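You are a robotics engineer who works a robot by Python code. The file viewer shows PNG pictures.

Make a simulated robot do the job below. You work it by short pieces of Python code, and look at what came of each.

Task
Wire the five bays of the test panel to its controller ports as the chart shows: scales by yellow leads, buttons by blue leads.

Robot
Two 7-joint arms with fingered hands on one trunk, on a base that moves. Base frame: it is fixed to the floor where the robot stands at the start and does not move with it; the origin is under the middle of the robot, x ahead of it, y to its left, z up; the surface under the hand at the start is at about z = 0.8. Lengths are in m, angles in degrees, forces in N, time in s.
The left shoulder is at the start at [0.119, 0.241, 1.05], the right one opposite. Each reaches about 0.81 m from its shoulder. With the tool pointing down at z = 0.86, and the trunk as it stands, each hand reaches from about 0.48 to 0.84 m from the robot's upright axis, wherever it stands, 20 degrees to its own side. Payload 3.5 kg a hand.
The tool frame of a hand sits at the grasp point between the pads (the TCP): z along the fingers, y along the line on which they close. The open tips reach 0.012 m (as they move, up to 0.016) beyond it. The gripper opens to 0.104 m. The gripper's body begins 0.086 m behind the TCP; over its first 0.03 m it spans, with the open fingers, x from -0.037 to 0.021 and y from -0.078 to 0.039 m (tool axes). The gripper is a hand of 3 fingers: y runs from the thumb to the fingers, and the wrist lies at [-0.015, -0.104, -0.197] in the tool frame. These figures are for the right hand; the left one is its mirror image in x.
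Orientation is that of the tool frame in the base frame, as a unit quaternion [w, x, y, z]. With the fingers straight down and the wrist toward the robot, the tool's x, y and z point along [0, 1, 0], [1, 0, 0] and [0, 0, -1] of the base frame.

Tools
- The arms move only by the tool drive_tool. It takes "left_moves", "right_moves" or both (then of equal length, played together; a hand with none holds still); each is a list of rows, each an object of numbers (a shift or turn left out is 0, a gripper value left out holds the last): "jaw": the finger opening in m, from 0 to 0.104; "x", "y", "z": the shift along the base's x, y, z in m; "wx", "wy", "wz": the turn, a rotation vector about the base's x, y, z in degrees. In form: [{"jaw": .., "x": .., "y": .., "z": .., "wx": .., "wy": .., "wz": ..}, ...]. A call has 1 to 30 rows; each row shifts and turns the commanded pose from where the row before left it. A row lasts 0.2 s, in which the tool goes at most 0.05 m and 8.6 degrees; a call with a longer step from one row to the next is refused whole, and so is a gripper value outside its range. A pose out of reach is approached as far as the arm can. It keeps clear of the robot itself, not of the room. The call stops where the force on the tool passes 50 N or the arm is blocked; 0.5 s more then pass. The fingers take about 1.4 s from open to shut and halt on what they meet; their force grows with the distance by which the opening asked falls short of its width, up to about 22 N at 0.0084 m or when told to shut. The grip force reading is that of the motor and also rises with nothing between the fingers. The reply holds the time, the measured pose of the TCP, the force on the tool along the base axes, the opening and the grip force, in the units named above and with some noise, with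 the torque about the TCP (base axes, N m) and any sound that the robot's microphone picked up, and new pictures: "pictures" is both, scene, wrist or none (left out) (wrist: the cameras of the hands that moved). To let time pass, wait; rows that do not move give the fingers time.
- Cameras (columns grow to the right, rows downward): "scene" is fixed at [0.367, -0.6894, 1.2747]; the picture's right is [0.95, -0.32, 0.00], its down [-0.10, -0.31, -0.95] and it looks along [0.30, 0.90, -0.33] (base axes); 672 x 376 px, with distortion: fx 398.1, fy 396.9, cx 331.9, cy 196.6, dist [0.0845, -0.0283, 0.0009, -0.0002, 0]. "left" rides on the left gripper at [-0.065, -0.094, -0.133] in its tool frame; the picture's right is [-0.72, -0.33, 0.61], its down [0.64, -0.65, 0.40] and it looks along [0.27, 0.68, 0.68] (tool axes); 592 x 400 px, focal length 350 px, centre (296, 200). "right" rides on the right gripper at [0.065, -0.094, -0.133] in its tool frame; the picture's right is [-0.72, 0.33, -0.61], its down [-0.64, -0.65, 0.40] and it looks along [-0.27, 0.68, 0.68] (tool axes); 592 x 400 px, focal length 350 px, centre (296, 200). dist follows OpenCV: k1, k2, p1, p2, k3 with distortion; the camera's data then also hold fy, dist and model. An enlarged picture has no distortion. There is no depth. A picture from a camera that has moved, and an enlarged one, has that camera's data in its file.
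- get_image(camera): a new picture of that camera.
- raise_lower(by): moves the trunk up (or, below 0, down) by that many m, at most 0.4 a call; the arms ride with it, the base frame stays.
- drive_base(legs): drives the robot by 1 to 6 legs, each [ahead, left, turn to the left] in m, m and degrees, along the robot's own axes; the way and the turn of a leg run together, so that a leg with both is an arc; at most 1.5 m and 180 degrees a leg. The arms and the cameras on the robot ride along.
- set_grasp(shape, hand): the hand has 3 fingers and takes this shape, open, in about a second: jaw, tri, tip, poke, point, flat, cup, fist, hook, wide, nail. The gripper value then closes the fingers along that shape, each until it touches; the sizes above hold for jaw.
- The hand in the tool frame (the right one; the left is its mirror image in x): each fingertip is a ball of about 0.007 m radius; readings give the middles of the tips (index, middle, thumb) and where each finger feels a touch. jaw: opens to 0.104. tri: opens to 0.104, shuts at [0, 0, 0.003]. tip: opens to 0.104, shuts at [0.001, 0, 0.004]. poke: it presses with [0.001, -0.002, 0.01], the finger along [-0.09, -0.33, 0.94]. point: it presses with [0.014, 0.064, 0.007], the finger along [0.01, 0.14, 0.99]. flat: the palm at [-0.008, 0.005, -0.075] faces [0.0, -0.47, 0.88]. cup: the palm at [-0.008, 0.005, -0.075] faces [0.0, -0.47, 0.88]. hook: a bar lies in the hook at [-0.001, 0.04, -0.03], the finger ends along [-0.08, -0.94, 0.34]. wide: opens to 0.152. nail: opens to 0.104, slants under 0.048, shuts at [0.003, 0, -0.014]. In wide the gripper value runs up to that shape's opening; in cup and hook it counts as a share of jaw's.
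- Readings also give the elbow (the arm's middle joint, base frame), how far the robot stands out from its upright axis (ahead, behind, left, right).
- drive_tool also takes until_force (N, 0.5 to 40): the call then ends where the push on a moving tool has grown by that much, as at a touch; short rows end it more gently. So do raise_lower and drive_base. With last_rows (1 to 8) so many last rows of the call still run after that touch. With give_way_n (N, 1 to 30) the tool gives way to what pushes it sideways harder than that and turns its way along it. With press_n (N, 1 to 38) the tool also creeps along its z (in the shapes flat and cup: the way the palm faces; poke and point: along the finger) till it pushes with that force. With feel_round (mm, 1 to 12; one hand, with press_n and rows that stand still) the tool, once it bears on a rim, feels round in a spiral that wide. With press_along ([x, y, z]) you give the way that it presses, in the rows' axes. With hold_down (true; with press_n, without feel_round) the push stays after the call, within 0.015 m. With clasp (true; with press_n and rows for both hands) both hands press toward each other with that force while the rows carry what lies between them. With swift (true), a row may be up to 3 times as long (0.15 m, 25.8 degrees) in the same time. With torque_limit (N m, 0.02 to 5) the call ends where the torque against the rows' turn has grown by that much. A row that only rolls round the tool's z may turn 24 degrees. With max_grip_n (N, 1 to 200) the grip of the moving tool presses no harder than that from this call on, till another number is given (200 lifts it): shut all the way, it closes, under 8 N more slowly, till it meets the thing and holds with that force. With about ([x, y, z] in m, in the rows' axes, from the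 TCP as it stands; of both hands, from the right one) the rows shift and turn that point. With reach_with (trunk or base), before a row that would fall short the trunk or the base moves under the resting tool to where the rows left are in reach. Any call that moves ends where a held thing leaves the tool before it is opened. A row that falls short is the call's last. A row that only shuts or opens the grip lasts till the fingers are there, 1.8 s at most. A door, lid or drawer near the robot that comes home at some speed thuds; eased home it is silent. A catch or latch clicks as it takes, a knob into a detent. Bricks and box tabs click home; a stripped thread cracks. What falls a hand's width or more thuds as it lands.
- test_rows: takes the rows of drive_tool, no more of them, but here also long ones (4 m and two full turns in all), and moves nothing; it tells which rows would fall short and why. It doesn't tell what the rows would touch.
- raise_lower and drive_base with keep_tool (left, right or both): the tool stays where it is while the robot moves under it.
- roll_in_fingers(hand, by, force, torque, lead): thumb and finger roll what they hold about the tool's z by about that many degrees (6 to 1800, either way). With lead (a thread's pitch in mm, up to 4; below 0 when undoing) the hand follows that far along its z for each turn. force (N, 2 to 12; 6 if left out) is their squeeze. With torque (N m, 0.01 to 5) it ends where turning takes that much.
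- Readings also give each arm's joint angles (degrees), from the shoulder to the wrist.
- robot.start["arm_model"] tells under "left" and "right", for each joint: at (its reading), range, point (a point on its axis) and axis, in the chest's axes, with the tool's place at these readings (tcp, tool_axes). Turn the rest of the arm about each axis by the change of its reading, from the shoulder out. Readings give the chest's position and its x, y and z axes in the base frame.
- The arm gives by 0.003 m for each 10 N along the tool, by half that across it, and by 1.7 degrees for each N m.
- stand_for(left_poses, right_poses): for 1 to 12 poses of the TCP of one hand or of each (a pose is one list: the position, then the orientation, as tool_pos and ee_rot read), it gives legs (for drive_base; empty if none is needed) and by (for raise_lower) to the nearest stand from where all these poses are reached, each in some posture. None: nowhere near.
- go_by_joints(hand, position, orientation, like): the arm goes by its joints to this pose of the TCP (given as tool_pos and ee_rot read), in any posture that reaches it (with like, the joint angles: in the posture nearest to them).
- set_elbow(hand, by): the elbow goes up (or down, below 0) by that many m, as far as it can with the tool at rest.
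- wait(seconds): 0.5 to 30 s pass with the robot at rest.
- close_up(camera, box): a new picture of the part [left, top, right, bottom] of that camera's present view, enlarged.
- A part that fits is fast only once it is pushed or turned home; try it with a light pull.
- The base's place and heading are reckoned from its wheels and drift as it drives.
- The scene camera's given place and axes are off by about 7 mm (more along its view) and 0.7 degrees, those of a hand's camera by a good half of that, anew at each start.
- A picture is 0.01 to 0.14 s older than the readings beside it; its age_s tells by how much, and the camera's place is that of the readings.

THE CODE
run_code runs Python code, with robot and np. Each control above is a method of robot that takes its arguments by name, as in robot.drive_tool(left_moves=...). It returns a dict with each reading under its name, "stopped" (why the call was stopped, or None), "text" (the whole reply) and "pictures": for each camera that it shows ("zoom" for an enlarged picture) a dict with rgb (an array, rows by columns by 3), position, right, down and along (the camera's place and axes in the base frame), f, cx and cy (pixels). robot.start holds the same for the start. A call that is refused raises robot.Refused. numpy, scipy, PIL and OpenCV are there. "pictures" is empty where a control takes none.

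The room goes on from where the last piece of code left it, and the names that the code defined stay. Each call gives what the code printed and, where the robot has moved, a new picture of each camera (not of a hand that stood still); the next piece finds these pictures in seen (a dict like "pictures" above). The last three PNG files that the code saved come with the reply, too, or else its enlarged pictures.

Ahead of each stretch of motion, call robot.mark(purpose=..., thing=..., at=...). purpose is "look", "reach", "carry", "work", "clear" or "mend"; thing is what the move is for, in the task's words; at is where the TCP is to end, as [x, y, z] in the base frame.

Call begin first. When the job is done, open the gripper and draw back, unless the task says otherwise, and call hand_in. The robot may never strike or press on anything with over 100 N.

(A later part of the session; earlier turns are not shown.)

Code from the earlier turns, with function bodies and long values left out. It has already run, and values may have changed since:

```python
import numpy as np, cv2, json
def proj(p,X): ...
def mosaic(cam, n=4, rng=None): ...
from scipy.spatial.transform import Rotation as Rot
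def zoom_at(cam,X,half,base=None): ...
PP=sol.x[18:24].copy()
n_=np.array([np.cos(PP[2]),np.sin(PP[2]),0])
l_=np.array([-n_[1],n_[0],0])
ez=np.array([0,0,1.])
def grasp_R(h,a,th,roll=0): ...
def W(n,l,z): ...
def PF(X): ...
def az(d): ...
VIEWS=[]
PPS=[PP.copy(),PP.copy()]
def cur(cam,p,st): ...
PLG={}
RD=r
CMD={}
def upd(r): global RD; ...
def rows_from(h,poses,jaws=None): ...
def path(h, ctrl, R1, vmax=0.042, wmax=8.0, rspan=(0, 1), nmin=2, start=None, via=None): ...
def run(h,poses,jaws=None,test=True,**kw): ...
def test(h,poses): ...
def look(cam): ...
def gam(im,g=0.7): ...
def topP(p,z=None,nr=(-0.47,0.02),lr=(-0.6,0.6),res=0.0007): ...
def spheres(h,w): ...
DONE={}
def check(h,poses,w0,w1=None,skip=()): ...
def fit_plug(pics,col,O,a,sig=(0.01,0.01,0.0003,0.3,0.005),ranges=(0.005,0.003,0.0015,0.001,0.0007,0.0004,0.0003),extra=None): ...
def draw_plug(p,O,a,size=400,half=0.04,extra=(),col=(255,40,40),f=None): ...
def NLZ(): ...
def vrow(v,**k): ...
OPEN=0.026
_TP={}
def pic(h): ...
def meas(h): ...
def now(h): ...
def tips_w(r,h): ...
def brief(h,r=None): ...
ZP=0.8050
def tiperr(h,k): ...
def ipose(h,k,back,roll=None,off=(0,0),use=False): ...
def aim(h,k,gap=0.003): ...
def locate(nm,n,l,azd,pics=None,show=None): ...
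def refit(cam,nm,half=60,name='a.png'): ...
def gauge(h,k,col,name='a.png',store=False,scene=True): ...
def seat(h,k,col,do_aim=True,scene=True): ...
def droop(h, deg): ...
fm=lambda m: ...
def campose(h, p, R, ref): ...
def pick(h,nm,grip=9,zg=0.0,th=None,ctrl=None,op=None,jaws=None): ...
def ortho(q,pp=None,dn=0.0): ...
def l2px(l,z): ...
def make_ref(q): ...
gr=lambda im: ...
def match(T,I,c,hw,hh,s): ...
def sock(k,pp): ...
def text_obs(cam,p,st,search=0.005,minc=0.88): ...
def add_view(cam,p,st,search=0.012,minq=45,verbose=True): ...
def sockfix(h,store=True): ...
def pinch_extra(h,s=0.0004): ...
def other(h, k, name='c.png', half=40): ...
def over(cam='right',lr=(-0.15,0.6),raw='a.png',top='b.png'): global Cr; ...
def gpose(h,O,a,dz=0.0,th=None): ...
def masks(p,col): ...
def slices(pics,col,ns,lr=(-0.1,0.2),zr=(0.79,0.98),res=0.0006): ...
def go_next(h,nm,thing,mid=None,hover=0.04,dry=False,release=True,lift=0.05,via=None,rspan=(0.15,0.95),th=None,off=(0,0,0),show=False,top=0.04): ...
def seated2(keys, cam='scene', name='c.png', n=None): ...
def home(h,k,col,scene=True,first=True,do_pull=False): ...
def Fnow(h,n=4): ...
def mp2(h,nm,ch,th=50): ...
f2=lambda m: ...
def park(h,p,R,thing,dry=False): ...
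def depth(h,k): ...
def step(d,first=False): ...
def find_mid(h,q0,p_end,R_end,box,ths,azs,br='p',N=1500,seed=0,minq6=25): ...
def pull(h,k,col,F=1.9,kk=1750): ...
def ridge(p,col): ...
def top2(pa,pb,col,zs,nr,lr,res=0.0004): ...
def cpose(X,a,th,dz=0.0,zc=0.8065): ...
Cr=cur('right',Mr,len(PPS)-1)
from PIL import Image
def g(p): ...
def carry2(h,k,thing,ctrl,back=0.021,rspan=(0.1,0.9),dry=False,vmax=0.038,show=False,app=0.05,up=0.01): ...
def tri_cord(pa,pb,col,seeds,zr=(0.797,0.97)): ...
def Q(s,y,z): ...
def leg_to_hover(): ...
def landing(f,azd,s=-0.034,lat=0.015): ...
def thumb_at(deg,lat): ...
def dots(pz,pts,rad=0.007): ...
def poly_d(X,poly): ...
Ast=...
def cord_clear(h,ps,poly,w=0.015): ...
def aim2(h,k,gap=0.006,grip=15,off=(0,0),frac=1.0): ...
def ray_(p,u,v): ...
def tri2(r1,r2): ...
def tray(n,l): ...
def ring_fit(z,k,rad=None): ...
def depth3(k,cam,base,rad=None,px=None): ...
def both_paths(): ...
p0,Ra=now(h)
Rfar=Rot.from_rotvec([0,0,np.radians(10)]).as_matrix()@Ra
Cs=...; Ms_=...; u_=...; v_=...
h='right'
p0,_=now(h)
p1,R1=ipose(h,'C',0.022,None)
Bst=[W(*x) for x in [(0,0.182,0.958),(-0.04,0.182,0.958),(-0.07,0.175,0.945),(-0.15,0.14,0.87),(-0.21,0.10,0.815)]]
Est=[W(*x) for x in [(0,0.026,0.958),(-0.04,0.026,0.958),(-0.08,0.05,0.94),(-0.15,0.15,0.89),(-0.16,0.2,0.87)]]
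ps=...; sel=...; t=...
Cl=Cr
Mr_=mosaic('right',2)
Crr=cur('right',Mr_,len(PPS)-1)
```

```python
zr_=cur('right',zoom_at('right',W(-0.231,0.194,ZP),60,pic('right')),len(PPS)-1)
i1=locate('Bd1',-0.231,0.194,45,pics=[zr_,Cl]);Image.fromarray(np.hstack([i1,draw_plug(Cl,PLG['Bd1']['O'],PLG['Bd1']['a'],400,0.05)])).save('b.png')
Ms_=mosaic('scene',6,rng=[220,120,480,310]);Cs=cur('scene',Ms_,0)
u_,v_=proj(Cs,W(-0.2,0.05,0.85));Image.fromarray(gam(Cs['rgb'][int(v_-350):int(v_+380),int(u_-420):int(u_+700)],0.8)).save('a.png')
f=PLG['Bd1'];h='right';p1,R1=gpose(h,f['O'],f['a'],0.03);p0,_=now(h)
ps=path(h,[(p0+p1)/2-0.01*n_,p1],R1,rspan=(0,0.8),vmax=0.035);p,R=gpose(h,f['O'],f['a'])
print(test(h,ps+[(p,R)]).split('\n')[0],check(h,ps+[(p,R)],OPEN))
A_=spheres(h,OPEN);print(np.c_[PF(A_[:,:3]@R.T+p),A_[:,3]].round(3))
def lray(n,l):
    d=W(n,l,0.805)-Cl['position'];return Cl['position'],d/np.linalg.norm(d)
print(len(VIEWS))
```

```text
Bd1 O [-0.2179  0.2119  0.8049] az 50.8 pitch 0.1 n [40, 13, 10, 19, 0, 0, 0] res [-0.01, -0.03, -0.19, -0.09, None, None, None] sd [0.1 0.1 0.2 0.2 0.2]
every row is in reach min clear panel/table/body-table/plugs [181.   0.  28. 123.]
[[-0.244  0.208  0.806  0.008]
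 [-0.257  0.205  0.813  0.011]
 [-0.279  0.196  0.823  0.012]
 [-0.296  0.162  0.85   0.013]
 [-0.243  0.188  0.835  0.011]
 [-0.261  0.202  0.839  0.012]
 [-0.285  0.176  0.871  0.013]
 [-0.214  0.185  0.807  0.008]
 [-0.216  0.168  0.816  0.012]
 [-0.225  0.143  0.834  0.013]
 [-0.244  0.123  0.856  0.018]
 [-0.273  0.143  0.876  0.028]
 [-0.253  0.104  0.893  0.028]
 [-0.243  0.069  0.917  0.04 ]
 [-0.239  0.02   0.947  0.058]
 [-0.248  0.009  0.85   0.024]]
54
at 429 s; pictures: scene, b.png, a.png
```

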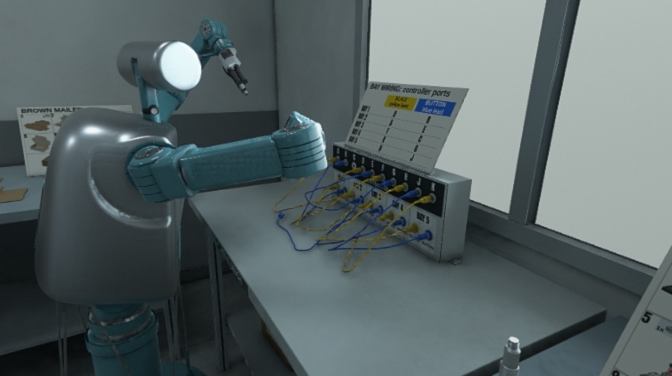

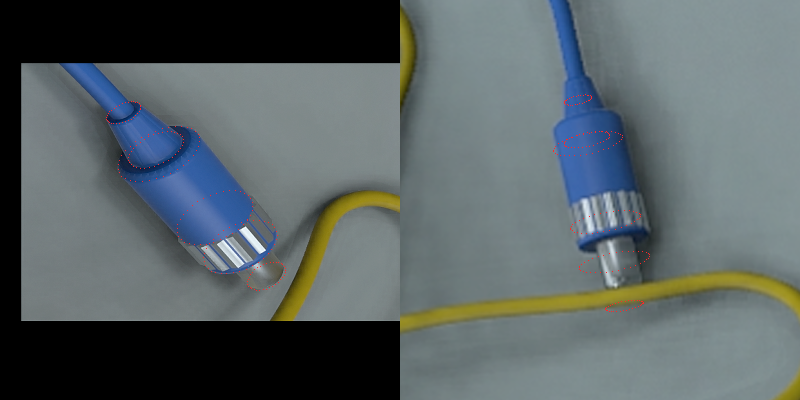

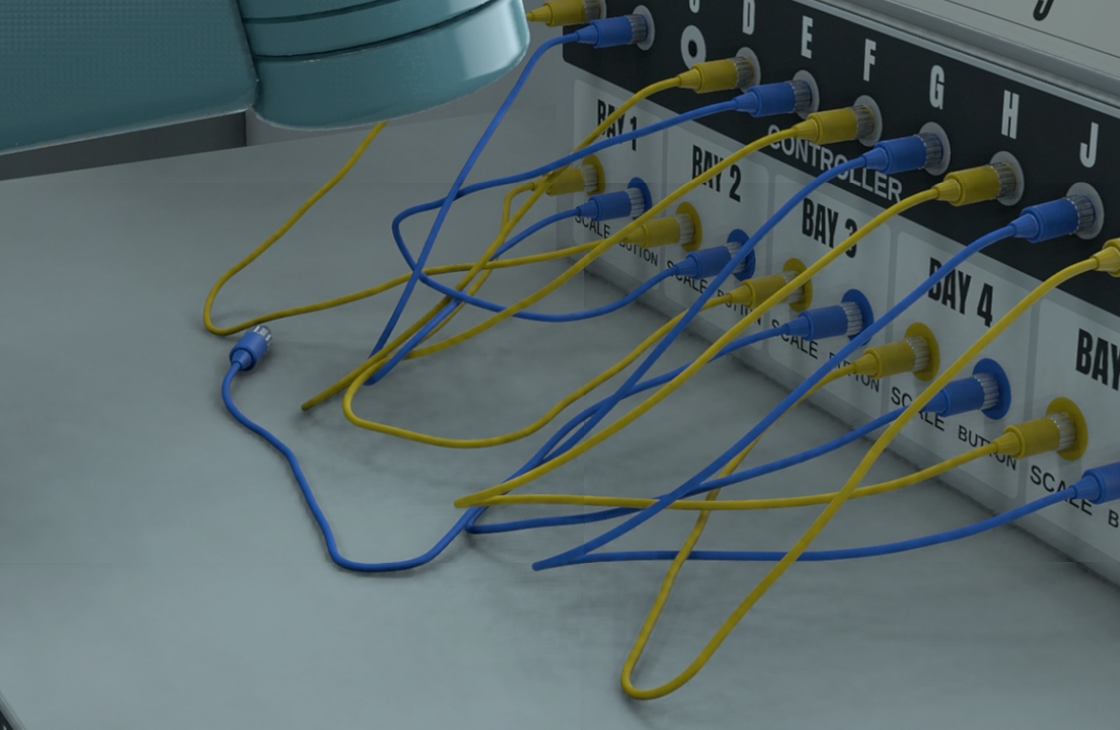

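```python
robot.mark(purpose='mend',thing='blue plug that slipped, for port C',at=p.tolist())
r=run(h,ps,[OPEN]+[None]*(len(ps)-1));print(RD['right_fingertips'])
refit('right','Bd1',half=80)
T=np.array(tips_w(RD,'right'));f=PLG['Bd1'];a_=f['a'].copy();a_[2]=0;u_=np.cross(ez,a_);print(((T-f['O'])@np.stack([a_,u_,ez],1)*1e3).round(1))
```

```text
t 430.2 stopped None | PF [-0.2315  0.1952  0.8378] F [ 0.  -0.5 -0.3] w 0.0278 g 0.1 q [104, 40, -101, 114, 124, -28, -113] rd-pic [-0.3  1.7  1.6] err [-1.   0.1 -0.8] 0.2
[[0.0001, 0.0191, 0.0032], [-0.0077, -0.0044, -0.0476], [0.0002, -0.0205, 0.0021]]
Bd1 O [-0.2184  0.2112  0.8055] az 50.5 pitch 0.3 n [24, 9, 10, 16, 11, 11, 11] res [0.03, 0.01, 0.02, -0.01, -0.14, -0.0, 0.04] sd [0.5 0.3 0.2 0.3 0.2] moved [-0.5 -0.7  0.5]
[[-18.4  19.   30.2]
 [-52.3  -4.7  68.7]
 [-19.1 -20.6  30.8]]
at 430 s; pictures: scene, right, a.png
```

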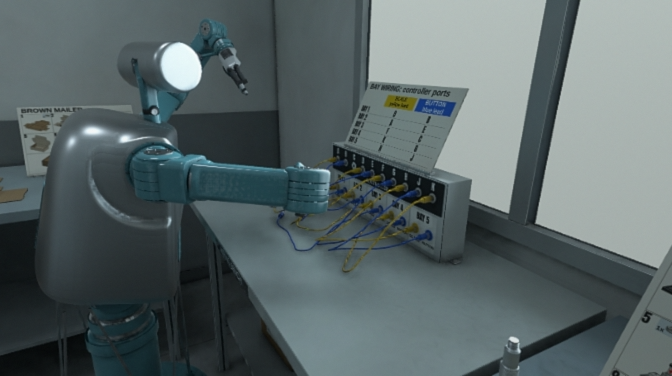

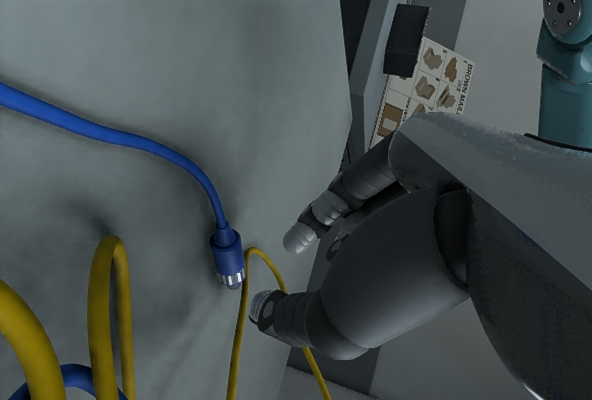

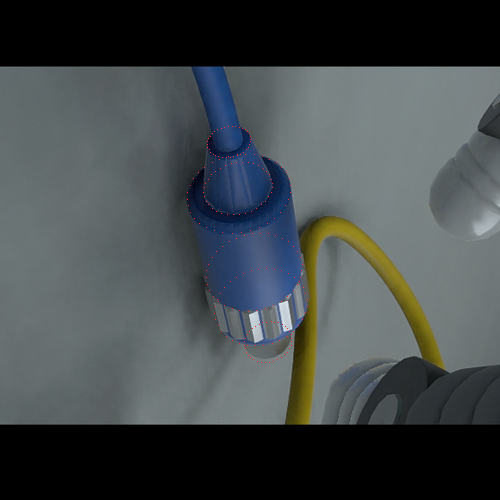

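```python
pick('right','Bd1',grip=9,zg=-0.0019)
```

```text
t 431.5 stopped None | PF [-0.2307  0.1951  0.8074] F [-0.7  0.   5.1] w 0.0277 g 0.0 q [101, 40, -103, 112, 124, -26, -116] rd-pic [-1.6  0.6  1.2] err [0.4 0.6 0.3] 0.2
   > right_touch: [[0.0029, 0.0213, 0.0127], -, [0.0033, -0.0237, 0.0119]]
short of aim [-0.4 -0.6 -0.3]
t 432.7 stopped None | PF [-0.2315  0.1972  0.8103] F [-1.   0.7  4.8] w 0.0029 g 9.3 q [101, 40, -103, 112, 124, -26, -116] rd-pic [-1.5 -1.   0.3] 
   > right_touch: [[0.0019, 0.0136, 0.0118], -, [-0.0004, -0.0057, 0.0038]]
[[0.0001, 0.0138, 0.0052], [-0.0077, -0.0044, -0.0476], [0.0006, -0.0122, 0.0038]]
O [-0.2193  0.2149  0.8067] az 50.4 pitch 0.4 n [22, 10, 0, 15, 7, 11, 11] res [0.05, 0.0, None, 0.01, -0.17, 0.01, 0.02] sd [0.5 0.3 0.1 0.5 0.3] 
 pinch s -18.3 over 0.6 side 1.1
at 433 s; pictures: scene, right, a.png
```

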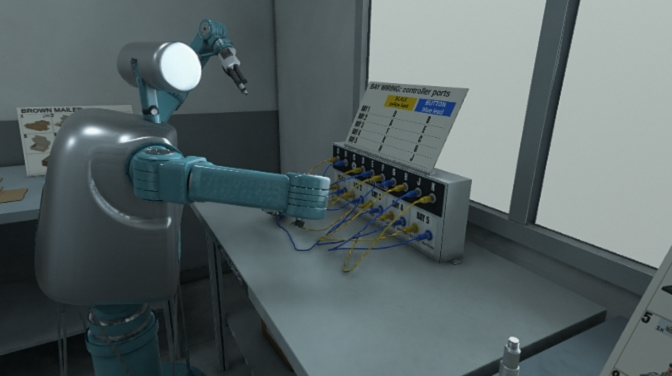

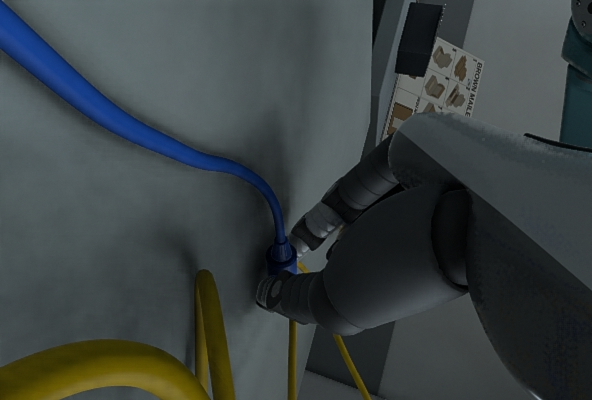

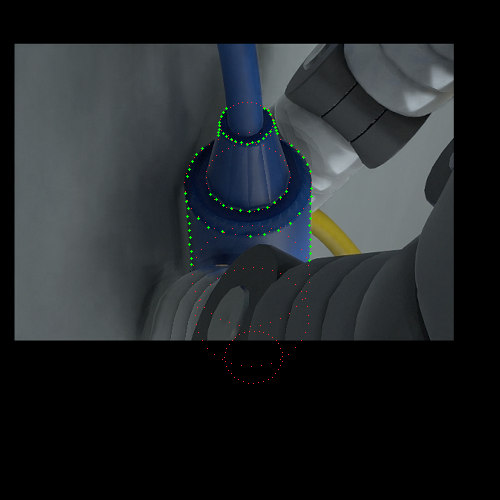

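```python
h='right';droop(h,4);p0,_=now(h);p1,R1=ipose(h,'C',0.022,None);a_=PLG['Bd1']['a']
ctrl=[p0-0.015*a_+[0,0,0.025],W(-0.26,0.175,0.91),W(-0.22,0.15,1.0)];rs=(0.25,0.9)
ps=path(h,ctrl+[p1-0.045*n_+[0,0,0.018],p1],R1,vmax=0.03,rspan=rs)
t=test(h,ps).split('\n')[0];print(len(ps),t[:200],check(h,ps[1:],0.015));cb=cord_clear(h,ps,Bst);print(cb,cord_clear(h,ps,Est),min(cord_clear(h,ps,Ast)))
print(PF(np.array([x[0] for x in ps])).round(3).tolist())
if 'every row' in t:
    r=carry2(h,'C','blue lead to port C',ctrl,back=0.022,vmax=0.03,app=0.045,up=0.018,rspan=rs)
    if not r['stopped']:
        _TP.clear(); print(gauge(h,'C','B',store=True))
```

```text
15 every row is in reach min clear panel/table/body-table/plugs [33. 40. 67. 11.]
[39, 52, 60, 68, 72, 73, 74, 72, 69, 62, 50, 39, 30, 23, 22] [71, 67, 63, 62, 61, 59, 60, 60, 58, 56, 53, 53, 50, 52, 52] 23
[[-0.235, 0.193, 0.822], [-0.24, 0.186, 0.848], [-0.239, 0.179, 0.874], [-0.234, 0.173, 0.896], [-0.225, 0.168, 0.915], [-0.214, 0.162, 0.931], [-0.201, 0.157, 0.945], [-0.185, 0.152, 0.956], [-0.166, 0.147, 0.964], [-0.146, 0.142, 0.97], [-0.125, 0.138, 0.973], [-0.101, 0.134, 0.973], [-0.076, 0.131, 0.971], [-0.053, 0.128, 0.965], [-0.043, 0.128, 0.962]]
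15 min clear panel/table/body-table/plugs [33. 40. 67. 11.] every row is in reach
t 436.2 stopped None | PF [-0.044   0.1247  0.9597] F [ 0.5 -0.1 -0.3] w 0.0045 g 3.8 q [138, 30, -122, 97, 93, -19, -33] rd-pic [1.7 0.9 1.5] err [-0.7 -3.4 -2.3] 0.1
   > right_touch: [[0.0, 0.0084, 0.0055], -, [0.0013, -0.0074, 0.0036]]
[[-0.0005, 0.0116, 0.0048], [-0.0078, -0.0035, -0.0561], [0.0001, -0.0131, 0.0027]]
marks 10 true-reported [ 1.1 -1.4  0.7]
n [18, 10, 0, 14, 10, 10, 9] res [-0.03, 0.06, None, 0.0, -0.1, 0.04, -0.01] 
  tip-socket (array([-13. ,  -7.4,  -2.6]), array([-2. , -1.6])) pinch s -16.5 over 1.5 side 1.0
(array([-13. ,  -7.4,  -2.6]), array([-2. , -1.6]))
at 436 s; pictures: scene, right, a.png
```

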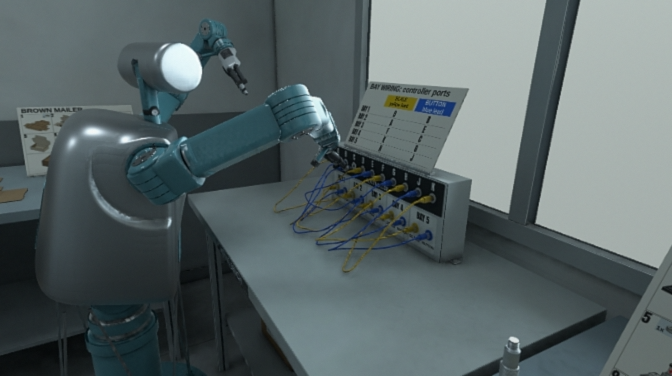

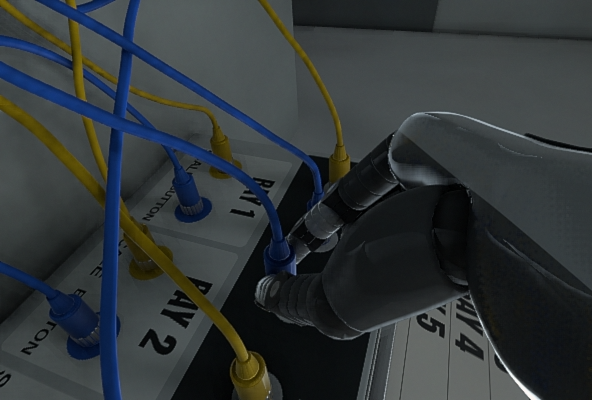

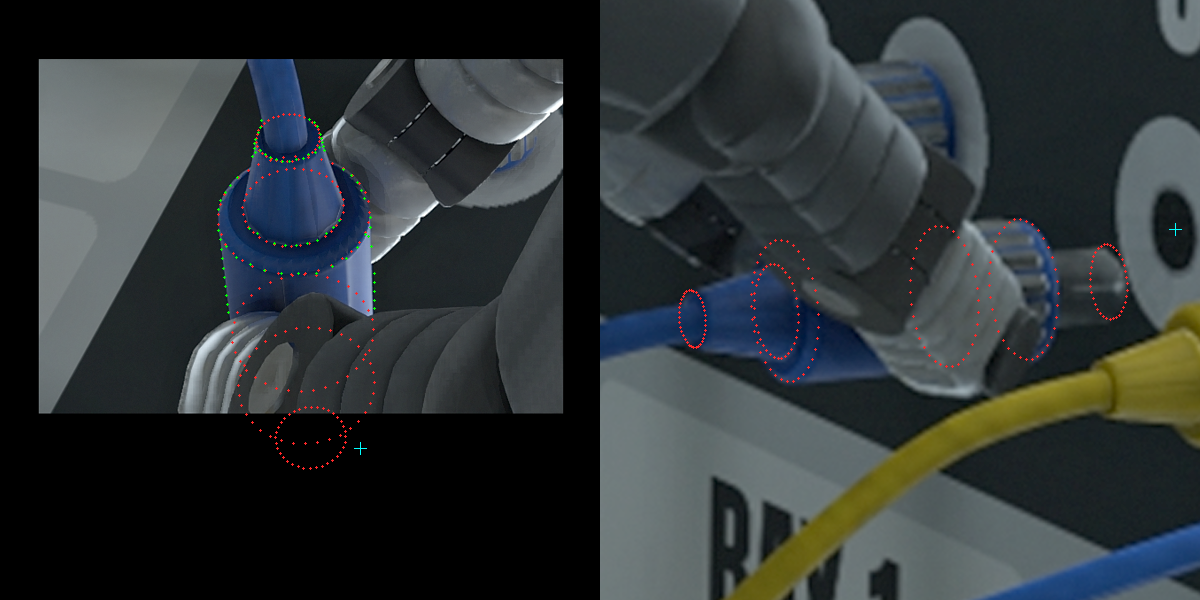

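```python
r=aim('right','C',gap=0.0035)
_TP.clear();print(gauge('right','C','B',store=False))
other('right','C')
```

```text
t 437.6 stopped None | PF [-0.0336  0.1318  0.9612] F [ 0.5 -0.6 -0.7] w 0.0046 g 3.5 q [135, 29, -120, 94, 96, -19, -39] rd-pic [-1.2  0.5  2.4] err [ 0.8  0.7 -0.1] 0.3
   > right_touch: [[-0.0001, 0.0068, 0.0055], -, [0.001, -0.0071, 0.0035]]
marks 10 true-reported [-0.1 -1.8  0.4]
n [20, 10, 0, 14, 11, 11, 10] res [-0.01, 0.03, None, -0.01, -0.09, 0.02, -0.03] 
  tip-socket (array([-3.9,  0.6, -0.9]), array([-0. , -0.4])) pinch s -16.9 over 1.3 side 1.0
(array([-3.9,  0.6, -0.9]), array([-0. , -0.4]))
at 438 s; pictures: scene, right, a.png, c.png
```

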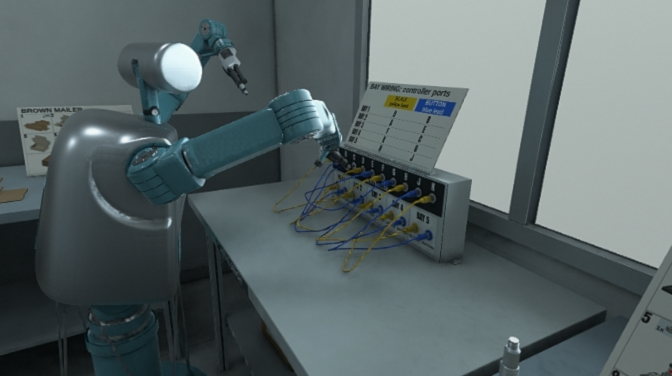

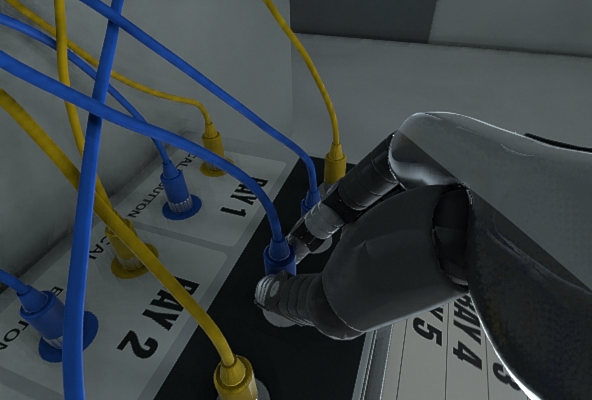

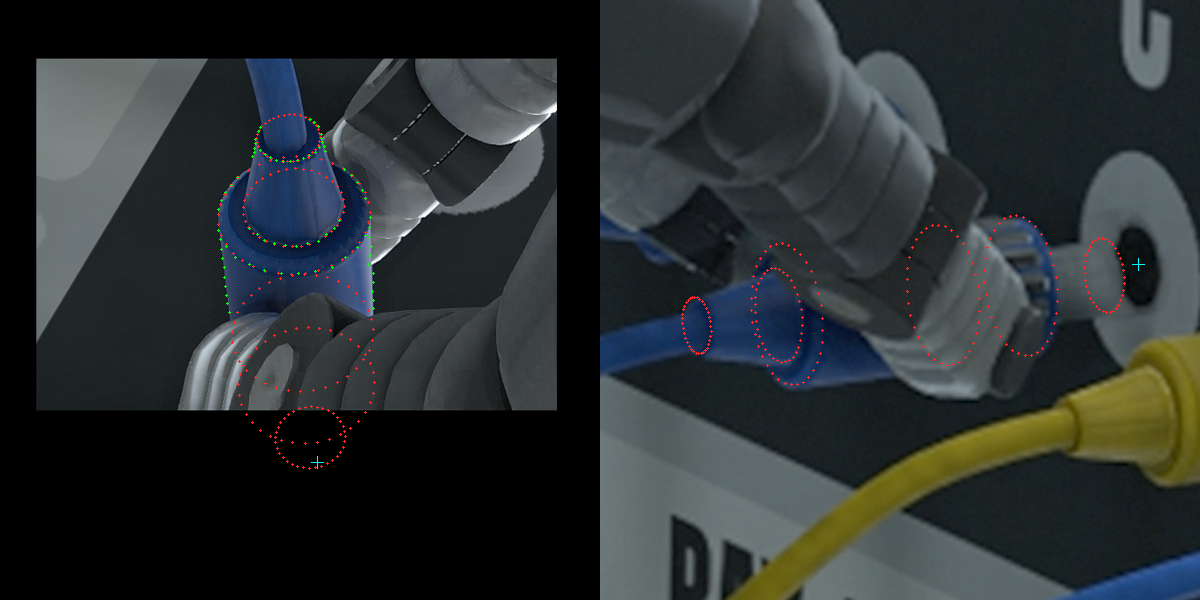

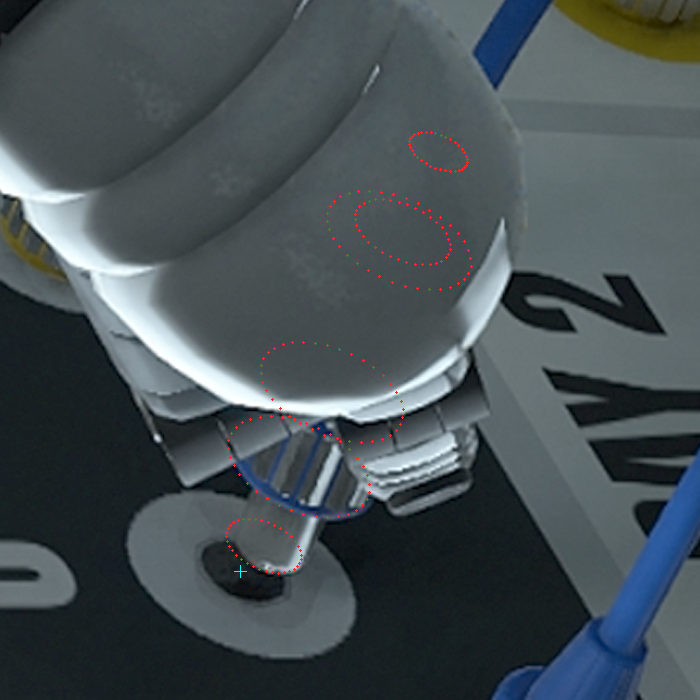

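```python
ok=seat('right','C','B',do_aim=False); print(ok)
```

```text
t 439.6 stopped None | PF [-0.0249  0.1301  0.9622] F [-2.3 -0.3 -1.3] w 0.0066 g 9.5 q [134, 29, -118, 92, 99, -21, -43] rd-pic [-1.6  0.8  1.7] 
   > right_touch: [[0.0007, 0.0067, 0.0041], -, [0.0005, -0.0072, 0.0043]]
(array([ 5. , -1.2,  0.3]), array([-0.1, -0.4]))
marks 11 true-reported [-1.2 -1.  -0.3]
n [21, 10, 0, 15, 10, 11, 9] res [0.01, 0.0, None, -0.02, -0.01, 0.01, -0.01] 
  tip-socket (array([ 3.1,  0.1, -0.2]), array([1. , 0.6])) pinch s -16.4 over 0.9 side 0.9
t 441.5 stopped None | PF [-0.0166  0.1302  0.9618] F [-9.5  1.  -0.7] w 0.0057 g 19.5 q [131, 28, -115, 89, 102, -22, -48] rd-pic [-1.6  0.4  1. ] 
   > right_touch: [[0.0017, 0.0073, 0.0043], -, [0.002, -0.0064, 0.0027]]
   > heard: snap
[[0.0007, 0.0112, 0.0047], [-0.0083, -0.0024, -0.0589], [0.0022, -0.0113, 0.0024]]
marks 11 true-reported [-0.6 -0.2  0.4]
n [21, 10, 0, 15, 11, 10, 8] res [-0.01, -0.02, None, -0.01, 0.01, -0.01, -0.01] 
  tip-socket (array([10.4, -0.3,  0.1]), array([-2.7,  0.6])) pinch s -15.5 over 0.8 side 1.0
True
at 442 s; pictures: scene, right, c.png, a.png
```

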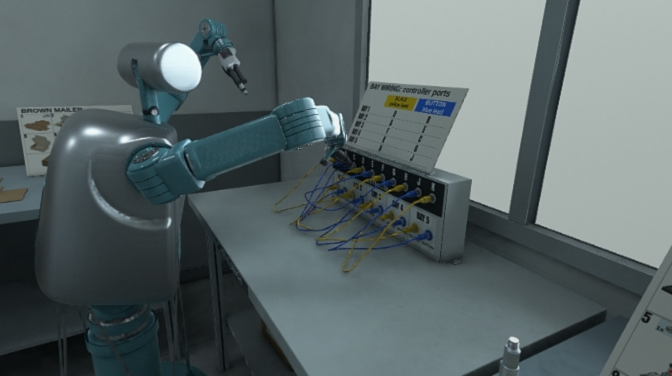

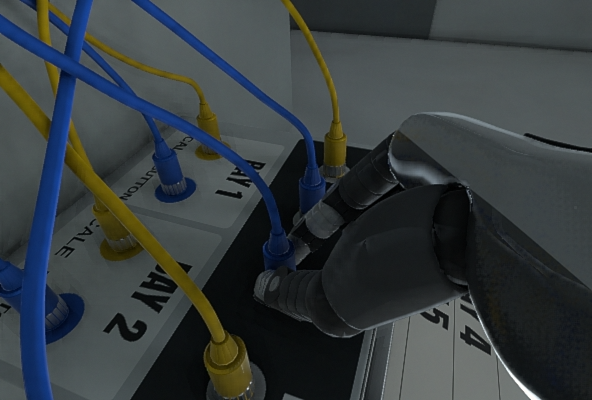

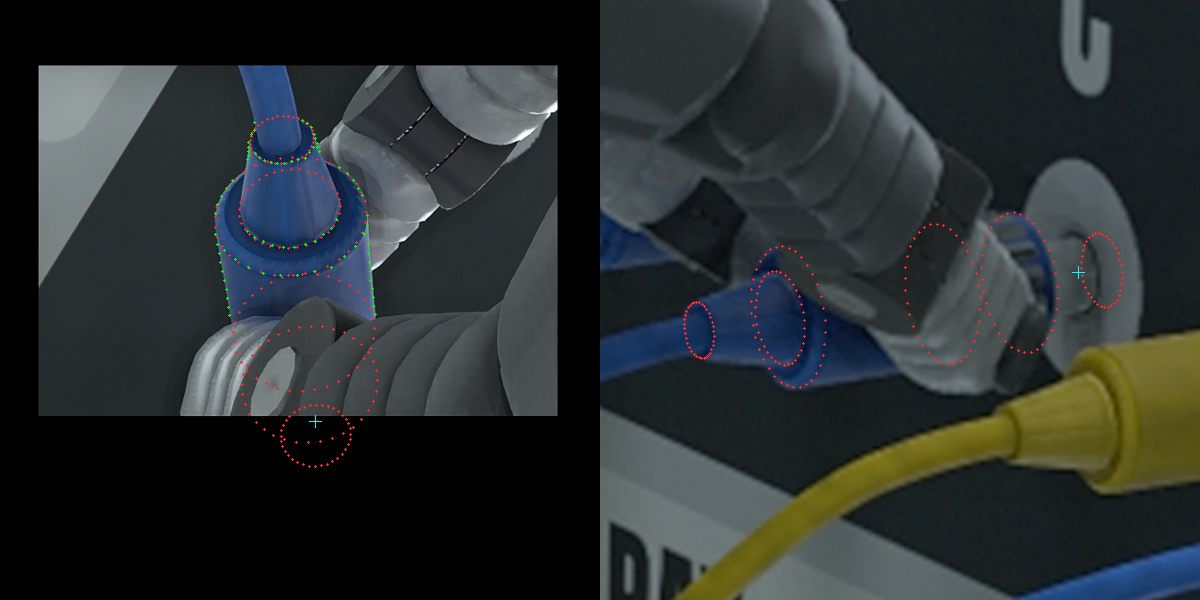

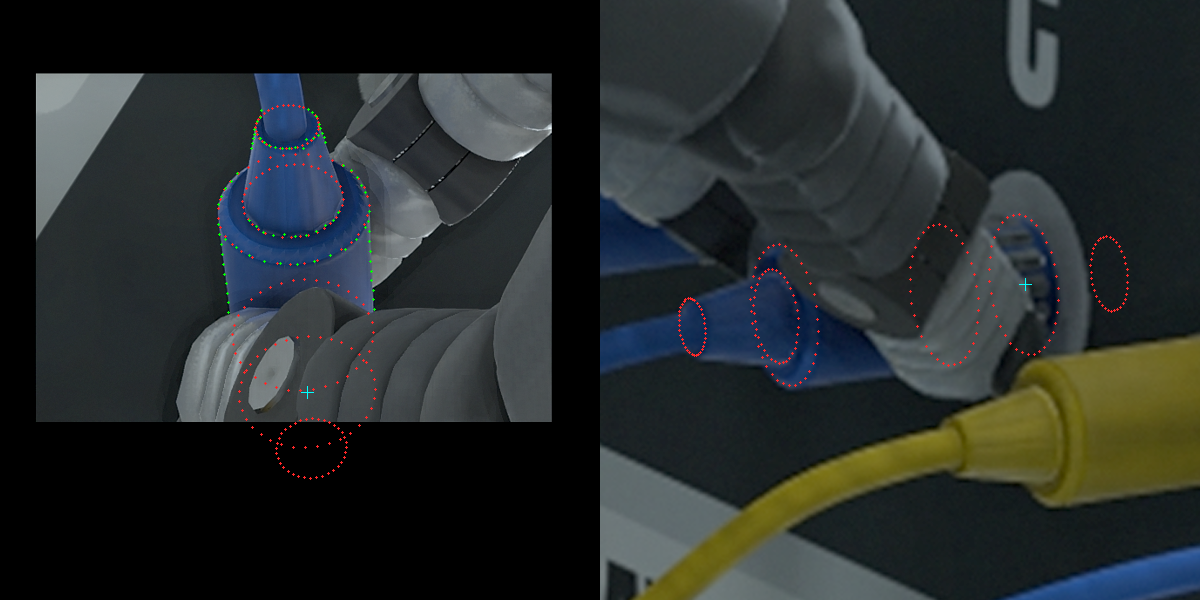

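```python
DONE['C']='Bd1'; print(pull('right','C','B'))
def reg_zoom(k,cam,base):
    st=0 if cam=='scene' else len(PPS)-1;c0=sock(k,PP);f0=398 if cam=='scene' else 350
    pz=cur(cam,base,st);dist=(c0-pz['position'])@pz['along']
    if dist<0.03: return None
    u,v=proj(pz,c0-0.014*n_);Wd,Hd=(672,376) if cam=='scene' else (592,400)
    if not(15<u<Wd-15 and 15<v<Hd-15): return None
    z=cur(cam,zoom_at(cam,c0-0.014*n_,max(36,0.055*f0/dist),base),st);rad=0.0141 if len(k)==2 else 0.01215
    for it in range(2):
        rf=ring_fit(z,k,rad)
        if rf is None: return None
        z['position']=z['position']-rf[0][0]*l_-rf[0][1]*ez
    return z if rf[2]>=28 else None
def depth_all(cams,keys):
    base={c:look(c)[0] for c in cams};out={}
    for k in keys:
        zs={c:reg_zoom(k,c,base[c]) for c in cams};zs={c:z for c,z in zs.items() if z is not None};col='Y' if DONE[k][0]=='Y' else 'B';c0=sock(k,PP);one={}
        for c,z in list(zs.items()):
            f=fit_plug([z],col,c0,n_,sig=(0.005,0.0001,0.0001,0.02,0.02),ranges=(0.003,0.0015,0.001))
            if f is None or sum(f['n'])<30: zs.pop(c)
            else: one[c]=round(float((f['O']-c0)@n_*1e3),1)
        if not zs: print(k,'not seen');continue
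        f=fit_plug(list(zs.values()),col,c0,n_,sig=(0.005,0.0006,0.0004,0.02,0.02),ranges=(0.003,0.0015,0.001))
        out[k]=(f['O']-c0)@NLZ()*1e3;print(k,'joint',out[k].round(2),'sd',round(float(f['sd'][0]*1e3),2),one)
    return out
KEYS=['A','B','C','D','E','F','G','H','J','K','S1','B1','S2','B2','S3','B3','S4','B4','S5','B5']
D1=depth_all(['scene','left','right'],KEYS)
Image.fromarray(look('scene')[0]['rgb']).save('b.png')
```

```text
pull: back 6.5 mm, mean force [ 0.9 -0.9 -0.2] []
marks 10 true-reported [-0.5 -0.7  0.2]
n [20, 10, 0, 14, 10, 11, 9] res [-0.01, -0.02, None, 0.0, 0.02, 0.02, -0.01] 
  tip-socket (array([10.1, -0.3,  0.4]), array([0.2, 1.9])) pinch s -15.9 over 0.8 side 1.0
(array([10.1, -0.3,  0.4]), array([0.2, 1.9]))
A not seen
B joint [-0.64  0.49 -0.06] sd 0.42 {'left': -0.4}
C not seen
D joint [-1.29 -0.24 -0.02] sd 0.42 {'scene': -1.2}
E joint [-0.97  0.01  0.2 ] sd 0.44 {'scene': -1.0}
F joint [-1.29 -0.18 -0.01] sd 0.45 {'scene': -1.3}
G joint [-0.35 -0.17  0.02] sd 0.47 {'scene': -0.3}
H joint [-0.19 -0.26 -0.04] sd 0.49 {'scene': 0.0}
J not seen
K joint [-0.45 -0.32 -0.05] sd 0.53 {'scene': -0.3}
S1 joint [-0.19  0.14  0.07] sd 0.17 {'left': -0.0, 'right': -0.1}
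B1 joint [-0.12 -0.17  0.07] sd 0.14 {'scene': 0.1, 'left': -0.1, 'right': 0.2}
S2 joint [0.02 0.16 0.01] sd 0.16 {'scene': -0.0, 'left': 0.1, 'right': -0.1}
B2 joint [-0.51 -0.07 -0.53] sd 0.15 {'scene': -0.2, 'left': -1.0, 'right': -1.3}
S3 joint [-0.13  0.09 -0.2 ] sd 0.18 {'scene': -0.5, 'left': 0.1}
B3 joint [-0.37  0.63  0.01] sd 0.17 {'scene': -1.0, 'left': 0.2}
S4 joint [-0.34 -0.47  0.08] sd 0.16 {'scene': 0.2, 'left': -0.7}
B4 joint [-0.68 -0.54  0.14] sd 0.18 {'scene': -0.1, 'left': -0.9}
S5 joint [-0.17 -0.16  0.01] sd 0.16 {'scene': -0.1, 'left': -0.2}
B5 joint [-0.58  0.02 -0.13] sd 0.18 {'scene': -0.7, 'left': -0.5}
at 443 s; pictures: scene, a.png, b.png
```

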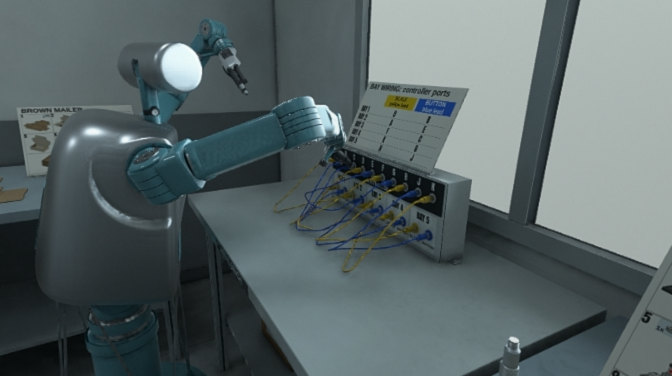

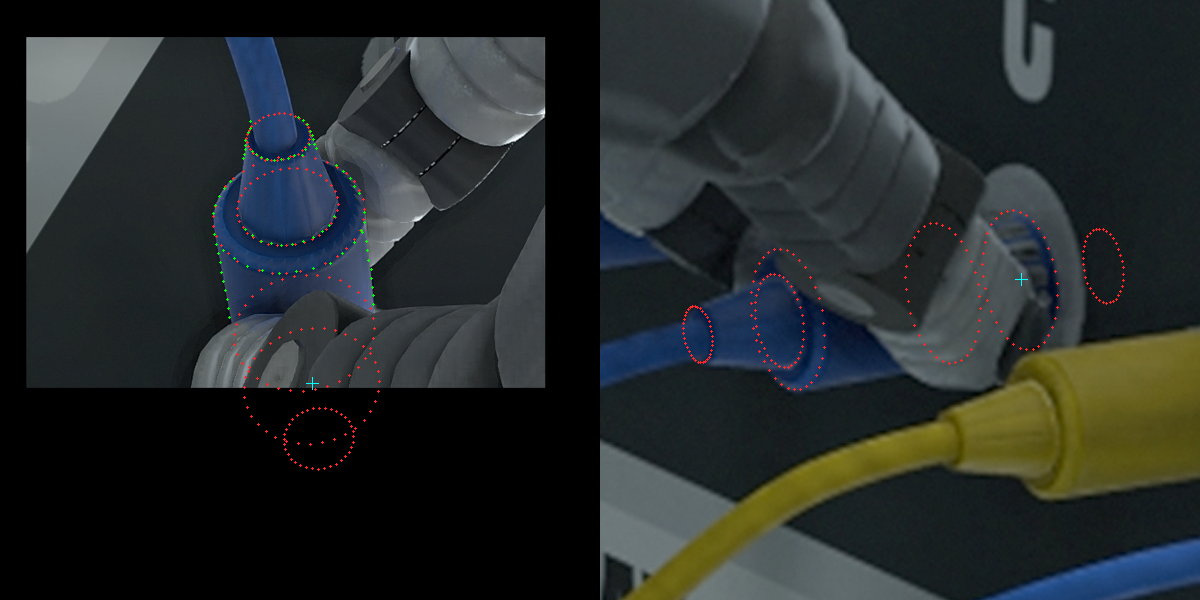

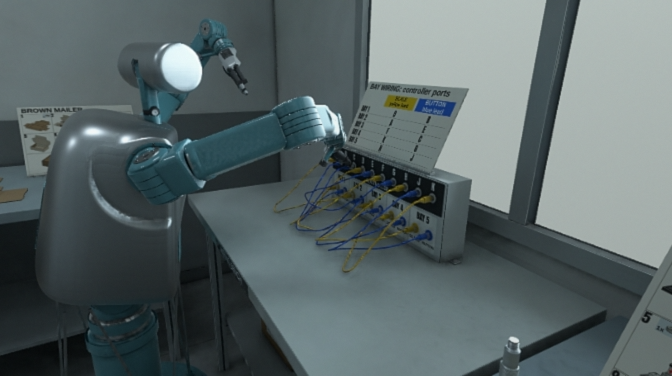

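```python
r=upd(robot.drive_tool(right_moves=[vrow(-0.0007*n_+0.0001*l_),dict(),dict()]));CMD.pop('right',None)
print((np.array(r['right_mean force'])@NLZ()).round(1),[x for x in r['text'].split('\n') if 'heard' in x])
_TP.clear();print(gauge('right','C','B'))
pR=W(-0.26,-0.07,1.15);RR=grasp_R('right',az(8),30)
park('right',pR,RR,'x',dry=True)
```

```text
[ 2.1 -2.4  0. ] []
marks 10 true-reported [-0.6 -0.7  0.2]
n [20, 10, 0, 14, 11, 11, 8] res [-0.01, 0.03, None, -0.0, 0.0, 0.0, -0.02] 
  tip-socket (array([10.3, -0.1,  0.3]), array([0.5, 2.1])) pinch s -16.6 over 0.7 side 1.0
(array([10.3, -0.1,  0.3]), array([0.5, 2.1]))
11 min clear panel/table/body-table/plugs [ 42. 198. 237.  31.] every row is in reach
at 444 s; pictures: scene, a.png
```

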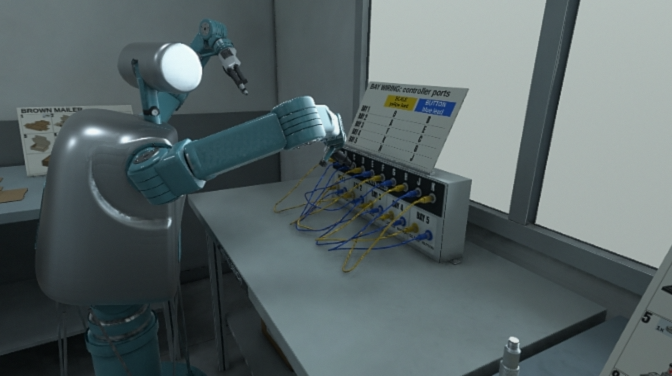

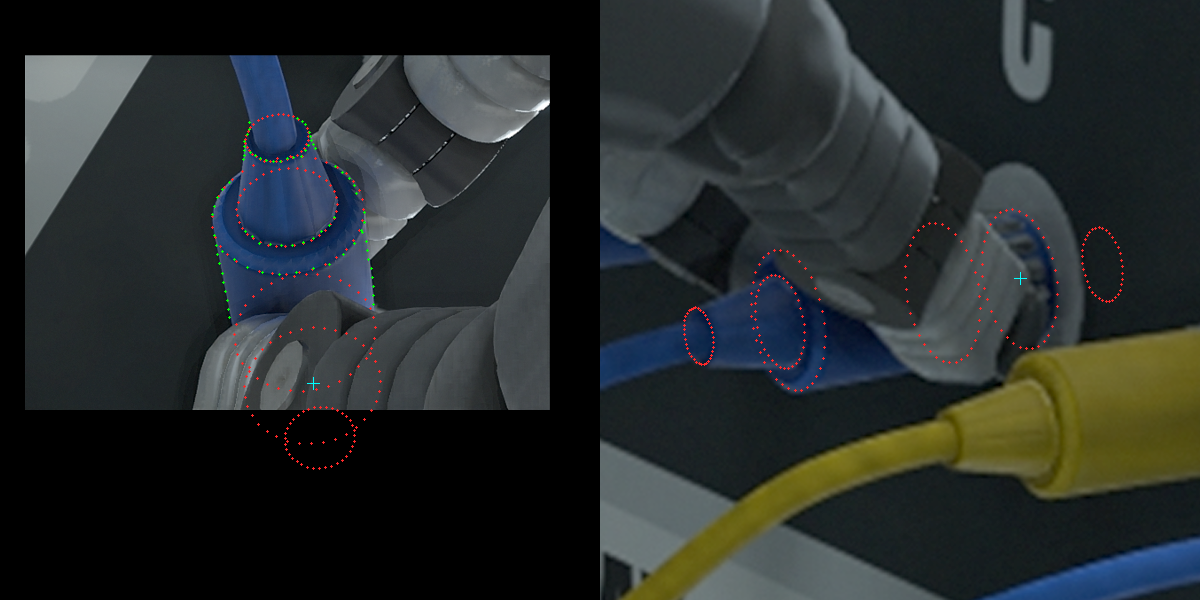

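```python
robot.mark(purpose='clear',thing='plug in port C',at=pR.tolist())
r=upd(robot.drive_tool(right_moves=[dict(jaw=OPEN)]));print(r['right_grip_width'],r['stopped'],r.get('right_touch'))
p0,Ra=meas('right');ps=path('right',[p0-0.035*n_+[0,0,0.045],p0-0.08*n_+[0,0,0.13],pR],RR,rspan=(0.2,1))
jw=[None]*len(ps);jw[3]=0.09
rowsL=[dict() for _ in ps];rowsL[3]=dict(jaw=0.09)
r=upd(robot.drive_tool(right_moves=rows_from('right',ps,jw),left_moves=rowsL));brief('right');brief('left')
_TP.clear()
D2=depth_all(['scene','left','right'],KEYS)
Ms_=mosaic('scene',6,rng=[240,70,490,300]);Cs=cur('scene',Ms_,0)
u_,v_=proj(Cs,W(-0.1,0.0,0.92));Image.fromarray(gam(Cs['rgb'][int(v_-640):int(v_+560),int(u_-560):int(u_+740)],0.8)).save('a.png')
Image.fromarray(gam(mosaic('left',3)['rgb'],0.8)).save('b.png')
Image.fromarray(gam(mosaic('right',3)['rgb'],0.8)).save('c.png')
```

```text
0.0246 None None
t 448.6 stopped None | PF [-0.262  -0.069   1.1501] F [-0.5  0.1 -0.1] w 0.09 g 0.0 q [151, 68, -86, 105, 134, -82, -57] rd-pic [-0.8 -0.3  1.9] 
t 448.6 stopped None | PF [-0.258   0.4241  1.1792] F [-0.4 -0.  -0.6] w 0.0899 g 0.0 q [140, 59, -70, 95, 131, -93, -50] rd-pic [-2.7 -0.6  1.4] err [ 2.  -0.9 -0.8] 0.5
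A joint [-0.25  0.35 -0.1 ] sd 0.14 {'scene': -0.7, 'left': 0.2, 'right': -1.1}
B joint [-0.75  0.38 -0.09] sd 0.14 {'scene': -1.2, 'left': -0.4, 'right': -1.5}
C joint [-0.62 -0.16 -0.22] sd 0.15 {'scene': -0.4, 'left': -1.1, 'right': -0.7}
D joint [-0.48  0.33 -0.09] sd 0.15 {'scene': -1.2, 'left': -0.1, 'right': -1.3}
E joint [-0.4   0.51  0.08] sd 0.19 {'scene': -1.0, 'left': 0.2}
F joint [-1.31 -0.18 -0.02] sd 0.45 {'scene': -1.3}
G joint [-0.37 -0.19 -0.01] sd 0.47 {'scene': -0.3}
H joint [-0.2  -0.29 -0.06] sd 0.49 {'scene': -0.0}
J not seen
K joint [-0.43 -0.3  -0.06] sd 0.53 {'scene': -0.3}
S1 joint [-0.2   0.15  0.1 ] sd 0.17 {'left': -0.0, 'right': -0.2}
B1 joint [-0.15 -0.13  0.12] sd 0.14 {'scene': 0.1, 'left': -0.1, 'right': 0.1}
S2 joint [0.09 0.11 0.08] sd 0.15 {'scene': 0.0, 'left': 0.2, 'right': -0.0}
B2 joint [-0.5  -0.09 -0.38] sd 0.15 {'scene': -0.1, 'left': -0.9, 'right': -0.7}
S3 joint [-0.08  0.12 -0.12] sd 0.16 {'scene': -0.4, 'left': 0.1, 'right': -0.4}
B3 joint [-0.33  0.45  0.01] sd 0.14 {'scene': -1.0, 'left': 0.2, 'right': -0.6}
S4 joint [-0.34 -0.44  0.06] sd 0.16 {'scene': 0.2, 'left': -0.7}
B4 joint [-0.66 -0.53  0.13] sd 0.18 {'scene': -0.1, 'left': -0.9}
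S5 joint [-0.16 -0.14 -0.02] sd 0.16 {'scene': -0.1, 'left': -0.2}
B5 joint [-0.6   0.01 -0.13] sd 0.18 {'scene': -0.7, 'left': -0.5}
at 449 s; pictures: scene, right, left, a.png, b.png, c.png
```

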